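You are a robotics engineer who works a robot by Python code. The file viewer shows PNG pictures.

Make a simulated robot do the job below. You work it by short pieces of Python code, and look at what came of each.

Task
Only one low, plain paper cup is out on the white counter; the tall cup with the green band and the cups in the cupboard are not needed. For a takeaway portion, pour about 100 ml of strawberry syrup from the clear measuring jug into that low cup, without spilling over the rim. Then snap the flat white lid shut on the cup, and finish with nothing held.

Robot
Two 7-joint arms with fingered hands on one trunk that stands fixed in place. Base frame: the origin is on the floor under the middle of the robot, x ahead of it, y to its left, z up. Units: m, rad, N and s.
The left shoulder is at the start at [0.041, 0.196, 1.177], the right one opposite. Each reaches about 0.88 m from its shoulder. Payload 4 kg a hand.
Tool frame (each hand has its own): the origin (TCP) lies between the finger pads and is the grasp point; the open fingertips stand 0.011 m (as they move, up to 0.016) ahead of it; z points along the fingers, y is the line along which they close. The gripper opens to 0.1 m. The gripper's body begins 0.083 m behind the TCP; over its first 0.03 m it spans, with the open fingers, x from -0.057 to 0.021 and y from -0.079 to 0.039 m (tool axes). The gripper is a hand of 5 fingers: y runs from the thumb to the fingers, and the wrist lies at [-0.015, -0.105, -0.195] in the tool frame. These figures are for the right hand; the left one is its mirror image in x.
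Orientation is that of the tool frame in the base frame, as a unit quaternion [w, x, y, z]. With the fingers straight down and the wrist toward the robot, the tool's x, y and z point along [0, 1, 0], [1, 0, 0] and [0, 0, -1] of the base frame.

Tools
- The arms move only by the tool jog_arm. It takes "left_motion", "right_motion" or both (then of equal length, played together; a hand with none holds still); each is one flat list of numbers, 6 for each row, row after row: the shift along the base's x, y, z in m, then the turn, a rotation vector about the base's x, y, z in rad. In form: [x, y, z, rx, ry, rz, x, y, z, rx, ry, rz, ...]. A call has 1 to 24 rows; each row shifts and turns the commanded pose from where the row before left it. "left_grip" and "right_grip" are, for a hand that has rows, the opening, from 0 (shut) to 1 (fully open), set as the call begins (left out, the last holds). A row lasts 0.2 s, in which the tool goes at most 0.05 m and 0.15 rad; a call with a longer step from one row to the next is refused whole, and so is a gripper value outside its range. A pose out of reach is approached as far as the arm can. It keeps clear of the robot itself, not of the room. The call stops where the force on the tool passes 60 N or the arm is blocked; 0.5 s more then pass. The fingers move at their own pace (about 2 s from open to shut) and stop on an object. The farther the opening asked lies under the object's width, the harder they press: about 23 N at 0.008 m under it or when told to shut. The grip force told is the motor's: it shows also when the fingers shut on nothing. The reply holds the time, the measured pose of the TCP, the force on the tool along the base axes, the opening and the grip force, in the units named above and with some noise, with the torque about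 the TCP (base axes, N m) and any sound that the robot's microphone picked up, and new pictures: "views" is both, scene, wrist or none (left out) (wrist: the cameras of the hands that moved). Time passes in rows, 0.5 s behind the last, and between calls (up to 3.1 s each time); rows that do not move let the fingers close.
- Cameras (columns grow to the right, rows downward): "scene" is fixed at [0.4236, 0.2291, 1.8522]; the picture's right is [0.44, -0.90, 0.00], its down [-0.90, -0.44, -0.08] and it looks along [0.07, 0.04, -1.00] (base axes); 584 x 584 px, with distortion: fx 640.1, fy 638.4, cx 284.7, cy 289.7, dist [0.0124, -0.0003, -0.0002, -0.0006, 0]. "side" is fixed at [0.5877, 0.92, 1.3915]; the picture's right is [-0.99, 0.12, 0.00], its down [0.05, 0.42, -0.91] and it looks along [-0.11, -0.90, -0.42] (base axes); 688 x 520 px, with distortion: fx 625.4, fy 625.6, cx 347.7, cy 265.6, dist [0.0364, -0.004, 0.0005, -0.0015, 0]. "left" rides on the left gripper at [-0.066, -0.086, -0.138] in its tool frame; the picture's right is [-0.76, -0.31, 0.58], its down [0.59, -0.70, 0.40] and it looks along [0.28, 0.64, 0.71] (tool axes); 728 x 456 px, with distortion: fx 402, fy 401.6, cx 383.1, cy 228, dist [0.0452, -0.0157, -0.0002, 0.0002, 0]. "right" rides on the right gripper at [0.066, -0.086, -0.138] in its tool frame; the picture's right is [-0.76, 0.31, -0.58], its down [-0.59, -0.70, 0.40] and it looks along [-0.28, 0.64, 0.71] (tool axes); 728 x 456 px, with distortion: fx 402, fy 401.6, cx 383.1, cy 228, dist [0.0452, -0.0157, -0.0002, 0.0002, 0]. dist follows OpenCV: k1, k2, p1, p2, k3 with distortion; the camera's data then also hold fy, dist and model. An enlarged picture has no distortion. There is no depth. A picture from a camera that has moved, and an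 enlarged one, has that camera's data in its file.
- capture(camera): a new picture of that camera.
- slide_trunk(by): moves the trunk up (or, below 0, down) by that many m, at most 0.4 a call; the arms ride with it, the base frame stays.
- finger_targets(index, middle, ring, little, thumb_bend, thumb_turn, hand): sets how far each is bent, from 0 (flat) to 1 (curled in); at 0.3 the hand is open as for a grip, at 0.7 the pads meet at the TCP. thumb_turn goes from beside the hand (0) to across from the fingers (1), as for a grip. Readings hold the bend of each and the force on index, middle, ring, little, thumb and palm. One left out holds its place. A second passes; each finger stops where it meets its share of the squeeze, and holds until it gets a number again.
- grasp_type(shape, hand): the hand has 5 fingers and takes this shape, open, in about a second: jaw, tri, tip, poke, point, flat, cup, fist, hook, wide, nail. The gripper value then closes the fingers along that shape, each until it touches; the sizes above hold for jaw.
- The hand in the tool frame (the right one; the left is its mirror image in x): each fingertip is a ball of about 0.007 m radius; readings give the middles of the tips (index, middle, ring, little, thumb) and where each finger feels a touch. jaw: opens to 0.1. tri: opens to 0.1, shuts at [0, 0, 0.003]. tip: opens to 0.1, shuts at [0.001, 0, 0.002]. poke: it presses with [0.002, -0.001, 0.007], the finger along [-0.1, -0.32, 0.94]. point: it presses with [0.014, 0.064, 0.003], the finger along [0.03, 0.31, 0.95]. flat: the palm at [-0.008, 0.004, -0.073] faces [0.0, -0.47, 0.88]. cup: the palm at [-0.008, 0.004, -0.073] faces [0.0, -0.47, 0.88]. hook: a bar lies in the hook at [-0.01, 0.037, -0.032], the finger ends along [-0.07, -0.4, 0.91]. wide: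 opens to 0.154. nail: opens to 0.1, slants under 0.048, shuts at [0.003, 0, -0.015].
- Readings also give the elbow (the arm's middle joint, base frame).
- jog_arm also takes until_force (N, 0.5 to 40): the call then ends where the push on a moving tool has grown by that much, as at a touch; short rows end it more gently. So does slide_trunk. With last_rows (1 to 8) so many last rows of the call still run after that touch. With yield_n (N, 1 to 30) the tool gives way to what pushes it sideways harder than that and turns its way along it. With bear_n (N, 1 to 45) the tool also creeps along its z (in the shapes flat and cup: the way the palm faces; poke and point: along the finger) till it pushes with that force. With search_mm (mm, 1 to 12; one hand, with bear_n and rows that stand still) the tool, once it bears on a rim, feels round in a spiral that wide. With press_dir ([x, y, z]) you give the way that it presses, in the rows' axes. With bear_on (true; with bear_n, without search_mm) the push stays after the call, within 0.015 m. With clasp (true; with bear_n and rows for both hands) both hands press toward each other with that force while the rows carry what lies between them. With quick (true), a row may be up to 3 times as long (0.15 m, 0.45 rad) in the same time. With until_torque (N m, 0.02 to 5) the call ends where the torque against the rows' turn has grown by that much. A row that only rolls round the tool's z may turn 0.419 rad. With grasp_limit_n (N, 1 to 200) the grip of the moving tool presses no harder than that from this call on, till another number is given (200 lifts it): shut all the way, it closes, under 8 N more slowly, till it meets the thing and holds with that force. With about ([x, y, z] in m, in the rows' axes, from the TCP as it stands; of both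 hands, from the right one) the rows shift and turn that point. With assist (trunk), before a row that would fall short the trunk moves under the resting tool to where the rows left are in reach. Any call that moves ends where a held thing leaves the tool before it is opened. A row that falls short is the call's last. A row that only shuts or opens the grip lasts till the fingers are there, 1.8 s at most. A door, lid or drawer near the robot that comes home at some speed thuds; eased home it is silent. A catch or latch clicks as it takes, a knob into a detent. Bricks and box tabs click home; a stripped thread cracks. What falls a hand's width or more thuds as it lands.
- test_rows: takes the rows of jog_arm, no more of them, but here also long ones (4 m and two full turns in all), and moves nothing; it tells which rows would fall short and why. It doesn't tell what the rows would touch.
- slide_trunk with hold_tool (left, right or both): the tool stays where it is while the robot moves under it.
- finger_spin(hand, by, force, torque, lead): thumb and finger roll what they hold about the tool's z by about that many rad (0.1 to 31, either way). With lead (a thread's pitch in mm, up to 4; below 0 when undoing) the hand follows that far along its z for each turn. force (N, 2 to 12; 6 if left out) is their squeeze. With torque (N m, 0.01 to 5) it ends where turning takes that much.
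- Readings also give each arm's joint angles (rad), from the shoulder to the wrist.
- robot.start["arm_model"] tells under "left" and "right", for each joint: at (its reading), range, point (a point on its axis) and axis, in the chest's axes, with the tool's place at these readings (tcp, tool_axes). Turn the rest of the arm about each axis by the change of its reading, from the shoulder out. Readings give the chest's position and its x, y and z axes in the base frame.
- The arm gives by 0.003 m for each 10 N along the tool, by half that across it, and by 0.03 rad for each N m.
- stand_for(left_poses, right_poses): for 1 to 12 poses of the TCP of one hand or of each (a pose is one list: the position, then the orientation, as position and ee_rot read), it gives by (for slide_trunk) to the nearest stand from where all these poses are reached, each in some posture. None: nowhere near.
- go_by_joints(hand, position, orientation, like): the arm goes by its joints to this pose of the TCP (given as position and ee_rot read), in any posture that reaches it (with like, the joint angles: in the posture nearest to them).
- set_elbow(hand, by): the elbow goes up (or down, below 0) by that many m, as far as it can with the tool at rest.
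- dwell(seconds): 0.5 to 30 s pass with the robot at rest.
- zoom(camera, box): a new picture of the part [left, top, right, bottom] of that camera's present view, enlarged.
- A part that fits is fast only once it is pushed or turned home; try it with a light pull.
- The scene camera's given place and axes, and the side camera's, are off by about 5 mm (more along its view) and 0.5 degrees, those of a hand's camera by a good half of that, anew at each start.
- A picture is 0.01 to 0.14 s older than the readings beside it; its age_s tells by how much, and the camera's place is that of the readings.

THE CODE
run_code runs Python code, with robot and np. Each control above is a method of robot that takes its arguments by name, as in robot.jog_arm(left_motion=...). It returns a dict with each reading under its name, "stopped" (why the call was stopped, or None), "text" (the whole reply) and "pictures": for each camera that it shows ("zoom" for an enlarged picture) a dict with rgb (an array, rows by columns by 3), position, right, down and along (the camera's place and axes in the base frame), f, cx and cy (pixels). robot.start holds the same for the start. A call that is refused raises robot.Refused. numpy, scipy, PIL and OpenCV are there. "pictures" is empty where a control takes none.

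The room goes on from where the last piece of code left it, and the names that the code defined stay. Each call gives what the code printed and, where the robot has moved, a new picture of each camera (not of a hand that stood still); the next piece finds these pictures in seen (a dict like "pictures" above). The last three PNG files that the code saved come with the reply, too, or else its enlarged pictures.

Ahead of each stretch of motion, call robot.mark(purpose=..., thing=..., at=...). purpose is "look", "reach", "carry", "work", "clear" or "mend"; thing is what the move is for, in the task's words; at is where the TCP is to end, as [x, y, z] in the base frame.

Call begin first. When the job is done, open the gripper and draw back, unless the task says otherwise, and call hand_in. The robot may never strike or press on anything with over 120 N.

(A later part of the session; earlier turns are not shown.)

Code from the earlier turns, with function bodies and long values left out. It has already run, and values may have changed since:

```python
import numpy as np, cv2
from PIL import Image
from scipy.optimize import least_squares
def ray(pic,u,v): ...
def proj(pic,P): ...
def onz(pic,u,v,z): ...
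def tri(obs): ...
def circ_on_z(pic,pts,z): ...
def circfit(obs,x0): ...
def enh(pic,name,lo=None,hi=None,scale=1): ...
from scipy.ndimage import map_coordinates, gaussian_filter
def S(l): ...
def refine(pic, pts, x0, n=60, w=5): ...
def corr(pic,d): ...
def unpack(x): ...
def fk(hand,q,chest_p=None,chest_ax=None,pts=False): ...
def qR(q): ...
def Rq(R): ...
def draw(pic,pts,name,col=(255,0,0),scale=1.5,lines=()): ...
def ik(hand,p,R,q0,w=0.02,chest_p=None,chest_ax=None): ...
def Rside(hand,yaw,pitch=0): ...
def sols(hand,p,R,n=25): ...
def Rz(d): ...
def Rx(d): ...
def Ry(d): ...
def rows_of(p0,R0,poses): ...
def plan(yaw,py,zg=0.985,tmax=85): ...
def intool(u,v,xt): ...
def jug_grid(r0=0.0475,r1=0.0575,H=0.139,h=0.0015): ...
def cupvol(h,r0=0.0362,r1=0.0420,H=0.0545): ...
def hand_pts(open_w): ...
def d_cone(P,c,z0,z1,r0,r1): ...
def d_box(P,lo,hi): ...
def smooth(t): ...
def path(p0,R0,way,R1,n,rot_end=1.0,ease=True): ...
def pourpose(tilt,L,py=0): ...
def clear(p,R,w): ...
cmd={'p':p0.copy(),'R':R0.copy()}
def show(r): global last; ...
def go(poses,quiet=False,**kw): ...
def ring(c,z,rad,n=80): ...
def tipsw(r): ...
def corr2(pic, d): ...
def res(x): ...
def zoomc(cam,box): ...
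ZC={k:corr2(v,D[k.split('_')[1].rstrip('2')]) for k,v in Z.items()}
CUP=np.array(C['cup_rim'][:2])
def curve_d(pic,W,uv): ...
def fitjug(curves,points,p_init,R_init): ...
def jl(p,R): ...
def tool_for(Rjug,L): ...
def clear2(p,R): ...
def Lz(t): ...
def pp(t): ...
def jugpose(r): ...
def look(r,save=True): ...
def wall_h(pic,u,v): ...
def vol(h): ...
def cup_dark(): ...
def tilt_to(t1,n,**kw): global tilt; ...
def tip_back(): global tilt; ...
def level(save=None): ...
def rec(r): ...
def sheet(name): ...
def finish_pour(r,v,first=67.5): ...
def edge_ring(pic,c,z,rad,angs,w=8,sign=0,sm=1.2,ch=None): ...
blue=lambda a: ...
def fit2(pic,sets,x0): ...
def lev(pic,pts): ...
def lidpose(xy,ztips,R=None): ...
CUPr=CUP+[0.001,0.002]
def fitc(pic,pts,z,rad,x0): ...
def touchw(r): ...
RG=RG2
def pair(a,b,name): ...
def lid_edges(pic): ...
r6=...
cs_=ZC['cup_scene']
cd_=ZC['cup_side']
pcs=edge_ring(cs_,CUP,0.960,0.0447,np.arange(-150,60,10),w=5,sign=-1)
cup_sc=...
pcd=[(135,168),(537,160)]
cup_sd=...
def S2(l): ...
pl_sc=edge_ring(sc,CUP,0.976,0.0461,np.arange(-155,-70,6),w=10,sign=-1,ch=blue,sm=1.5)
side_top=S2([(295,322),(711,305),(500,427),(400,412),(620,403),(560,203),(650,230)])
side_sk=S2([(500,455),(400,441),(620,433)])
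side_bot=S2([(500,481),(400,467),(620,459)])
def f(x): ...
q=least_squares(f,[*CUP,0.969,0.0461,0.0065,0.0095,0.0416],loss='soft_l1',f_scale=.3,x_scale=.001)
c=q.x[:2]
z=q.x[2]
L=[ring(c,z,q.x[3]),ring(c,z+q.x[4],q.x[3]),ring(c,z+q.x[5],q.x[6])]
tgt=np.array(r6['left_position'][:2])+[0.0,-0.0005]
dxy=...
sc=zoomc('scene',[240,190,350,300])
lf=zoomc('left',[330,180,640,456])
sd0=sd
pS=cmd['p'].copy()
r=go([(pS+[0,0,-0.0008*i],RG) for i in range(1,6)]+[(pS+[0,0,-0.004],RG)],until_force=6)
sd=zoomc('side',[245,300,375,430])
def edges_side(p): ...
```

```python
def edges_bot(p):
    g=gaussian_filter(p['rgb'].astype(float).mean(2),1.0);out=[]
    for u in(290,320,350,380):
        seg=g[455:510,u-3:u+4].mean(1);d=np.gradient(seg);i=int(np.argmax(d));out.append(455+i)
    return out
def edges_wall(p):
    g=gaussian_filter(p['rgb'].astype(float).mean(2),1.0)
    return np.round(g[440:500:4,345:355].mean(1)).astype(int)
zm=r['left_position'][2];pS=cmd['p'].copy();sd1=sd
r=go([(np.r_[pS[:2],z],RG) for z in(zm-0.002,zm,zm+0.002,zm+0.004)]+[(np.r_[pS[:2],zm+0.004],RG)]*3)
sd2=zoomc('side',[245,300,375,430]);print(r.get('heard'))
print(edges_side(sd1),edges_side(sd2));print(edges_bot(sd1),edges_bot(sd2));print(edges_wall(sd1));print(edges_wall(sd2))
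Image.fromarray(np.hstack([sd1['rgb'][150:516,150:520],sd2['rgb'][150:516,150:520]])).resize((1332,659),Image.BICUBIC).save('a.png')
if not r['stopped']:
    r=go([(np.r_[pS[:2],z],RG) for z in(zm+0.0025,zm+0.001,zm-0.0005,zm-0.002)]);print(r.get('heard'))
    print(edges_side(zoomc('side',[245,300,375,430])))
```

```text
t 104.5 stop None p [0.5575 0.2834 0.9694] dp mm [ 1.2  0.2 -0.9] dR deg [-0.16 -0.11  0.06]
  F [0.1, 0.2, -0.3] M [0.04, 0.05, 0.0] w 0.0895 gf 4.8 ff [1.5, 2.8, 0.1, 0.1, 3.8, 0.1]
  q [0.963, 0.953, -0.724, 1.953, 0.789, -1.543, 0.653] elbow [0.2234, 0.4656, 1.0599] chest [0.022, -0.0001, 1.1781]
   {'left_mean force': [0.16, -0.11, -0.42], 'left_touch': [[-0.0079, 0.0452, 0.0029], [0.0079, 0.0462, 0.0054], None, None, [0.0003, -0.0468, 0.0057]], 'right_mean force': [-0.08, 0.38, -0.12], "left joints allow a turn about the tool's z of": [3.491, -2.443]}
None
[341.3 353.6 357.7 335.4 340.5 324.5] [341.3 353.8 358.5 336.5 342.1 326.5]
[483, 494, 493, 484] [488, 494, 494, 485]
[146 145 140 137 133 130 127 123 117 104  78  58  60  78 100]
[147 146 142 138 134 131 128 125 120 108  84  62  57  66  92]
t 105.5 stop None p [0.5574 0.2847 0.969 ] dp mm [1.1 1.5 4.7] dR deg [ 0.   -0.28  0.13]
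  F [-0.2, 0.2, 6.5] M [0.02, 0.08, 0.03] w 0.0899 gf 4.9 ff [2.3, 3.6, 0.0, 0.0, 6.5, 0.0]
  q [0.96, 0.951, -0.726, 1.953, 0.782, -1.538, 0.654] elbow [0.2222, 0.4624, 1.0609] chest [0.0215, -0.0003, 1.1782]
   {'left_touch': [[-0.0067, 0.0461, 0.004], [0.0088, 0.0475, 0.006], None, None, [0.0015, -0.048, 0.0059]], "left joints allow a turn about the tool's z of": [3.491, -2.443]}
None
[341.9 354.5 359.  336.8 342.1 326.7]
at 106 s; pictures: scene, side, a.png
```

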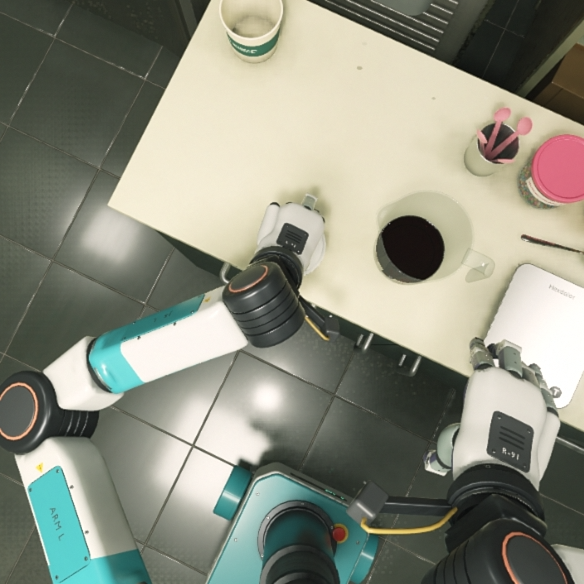

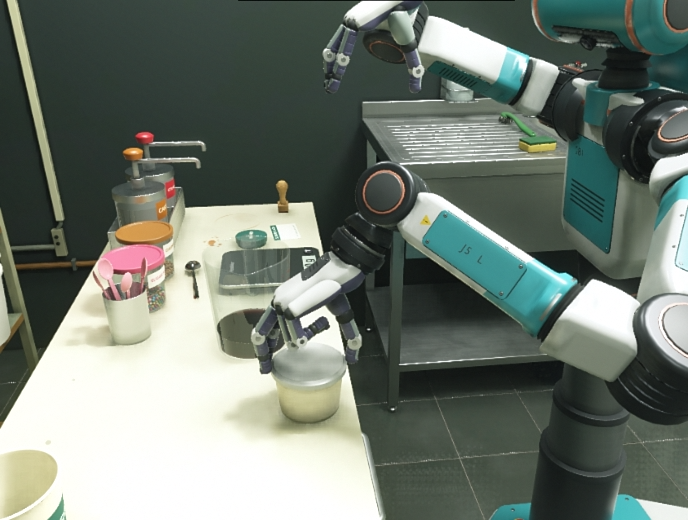

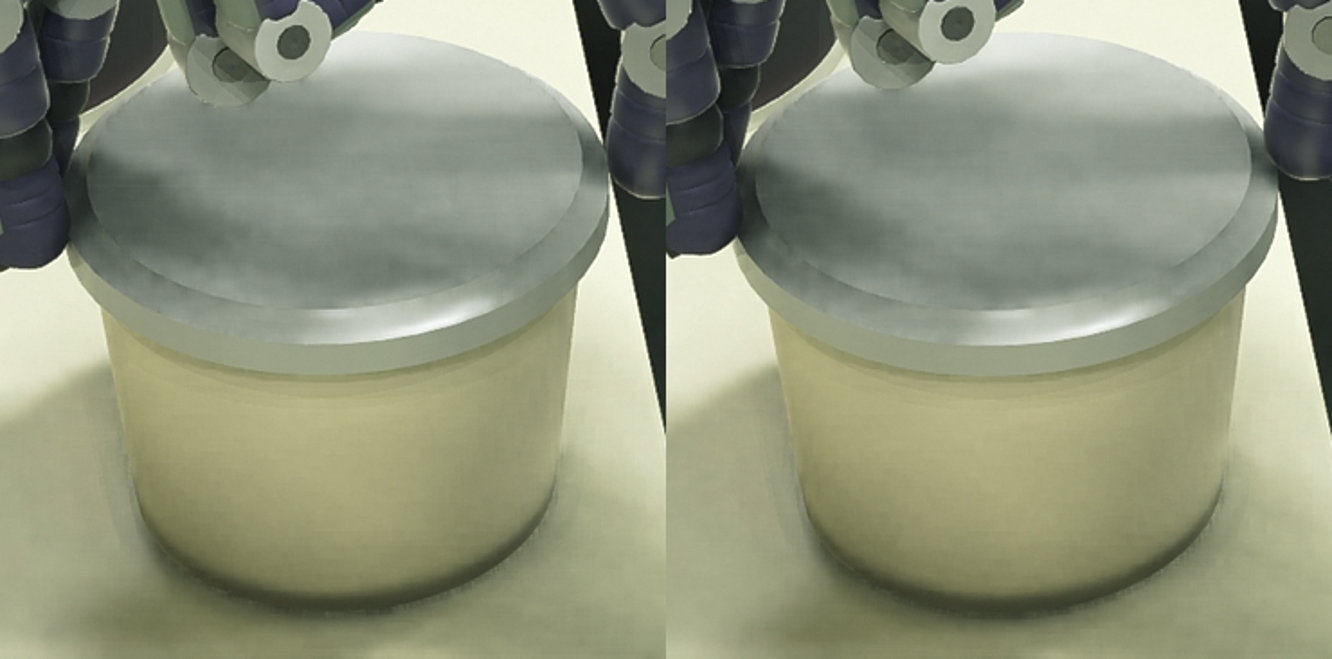

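```python
pS=cmd['p'].copy();pE=np.array([0.47,0.40,1.11])
robot.mark(purpose='clear',thing='low cup with its lid',at=[float(a) for a in pE])
first=[(pS+[0,0,dz],RG) for dz in(0.0025,0.0045,0.005,0.009,0.018)]
away=path(first[-1][0],RG,[pS+[-0.003,0.004,0.05],pS+[-0.035,0.05,0.105],pE],RG,11)
tr=robot.test_rows(left_motion=rows_of(cmd['p'],cmd['R'],first+away))['text'];print(tr[:100])
if tr.startswith('every'):
    r=go(first+away,left_grip=1.0);print(r.get('heard'))
    sc=zoomc('scene',[150,120,520,330]);sd=zoomc('side',[245,300,375,430])
    draw(sc,[],'a.png');draw(sd,[],'b.png')
    s2=zoomc('scene',[240,190,350,300]);draw(s2,[],'c.png',lines=[ring(CUP,0.963,0.0462)])
```

```text
every row is in reach
left fingertips at the last pose, as now bent (base frame): [[0.522, 0.393, 1.
t 109.1 stop None p [0.4722 0.4017 1.1098] dp mm [ 2.2  1.7 -0.2] dR deg [-0.16 -0.27 -0.03]
  F [0.2, -0.2, -0.1] M [0.0, 0.03, 0.01] w 0.0994 gf 0.2 ff [0.0, 0.0, 0.1, 0.0, 0.1, 0.1]
  q [1.007, 1.335, -0.426, 2.021, 1.227, -1.616, 0.454] elbow [0.1339, 0.5257, 1.1426] chest [0.0217, 0.0001, 1.1781]
   {"left joints allow a turn about the tool's z of": [2.618, -0.698]}
None
at 109 s; pictures: scene, left, side, a.png, b.png, c.png
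```

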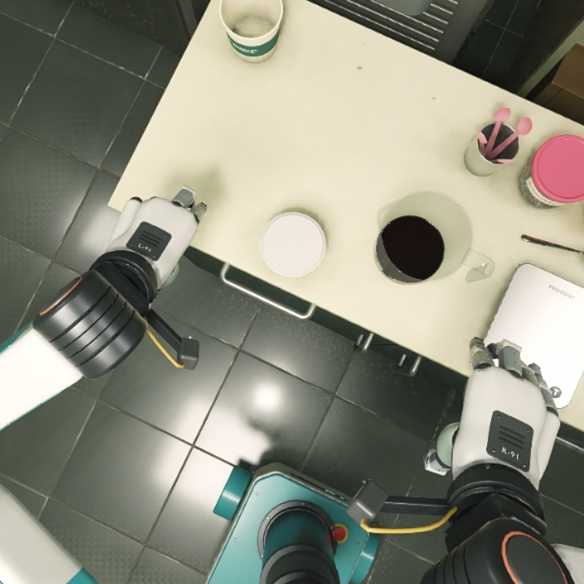

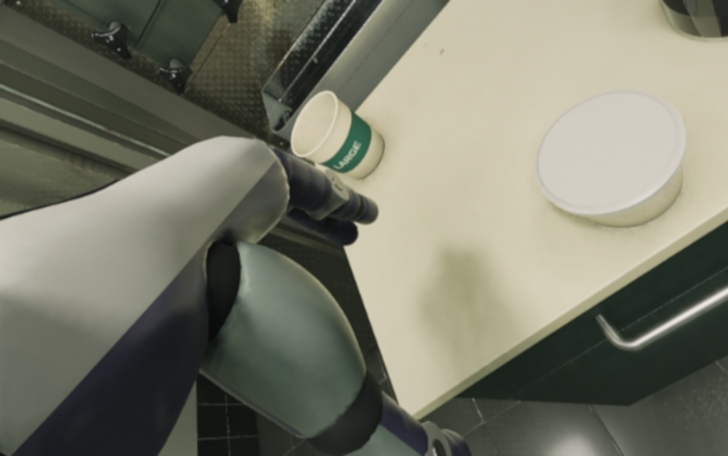

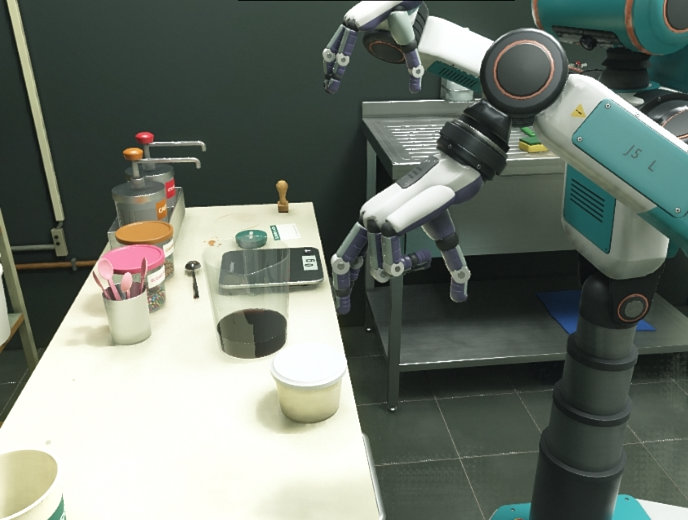

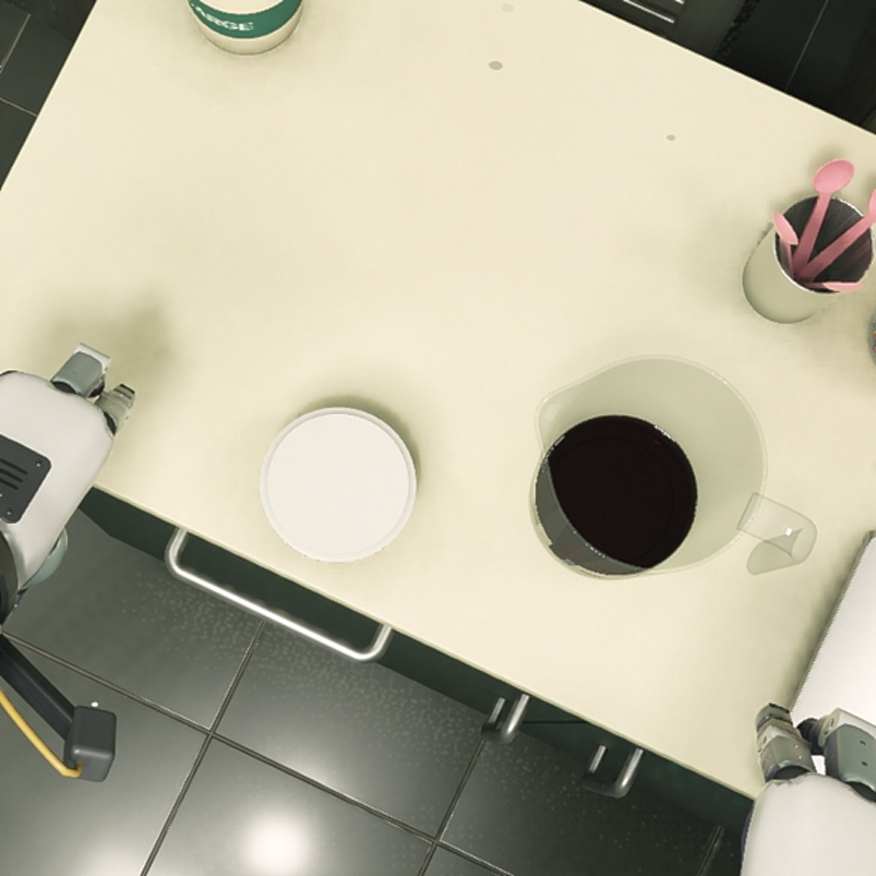

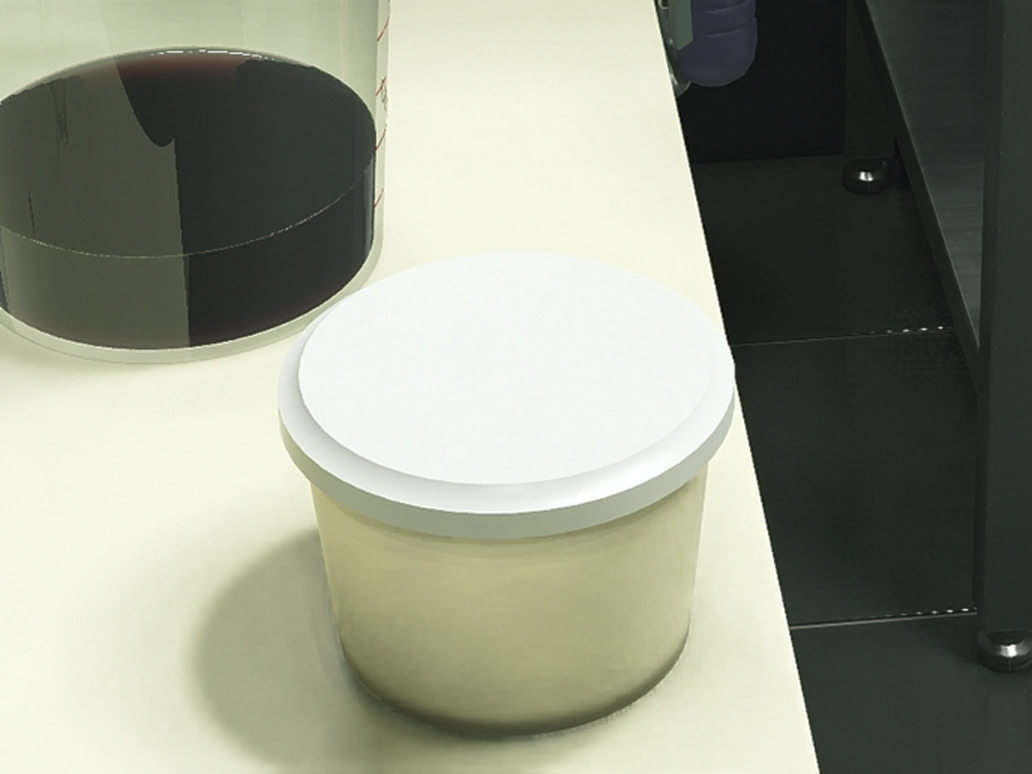

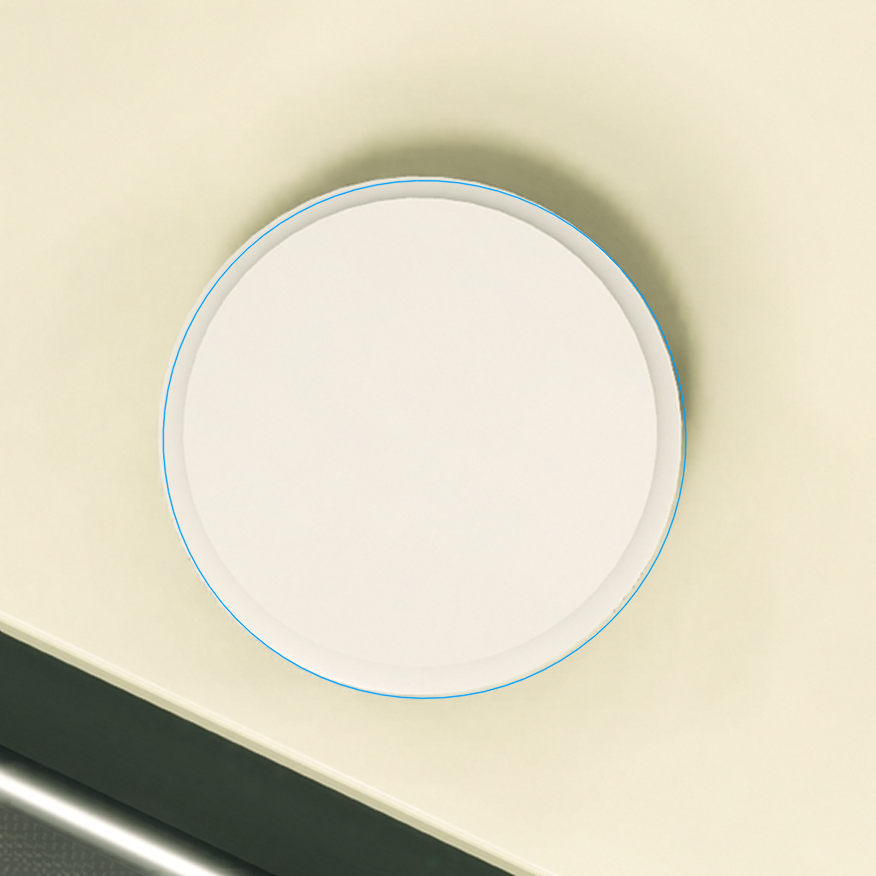

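Request:
hand_in()

```text
Handed in.
```

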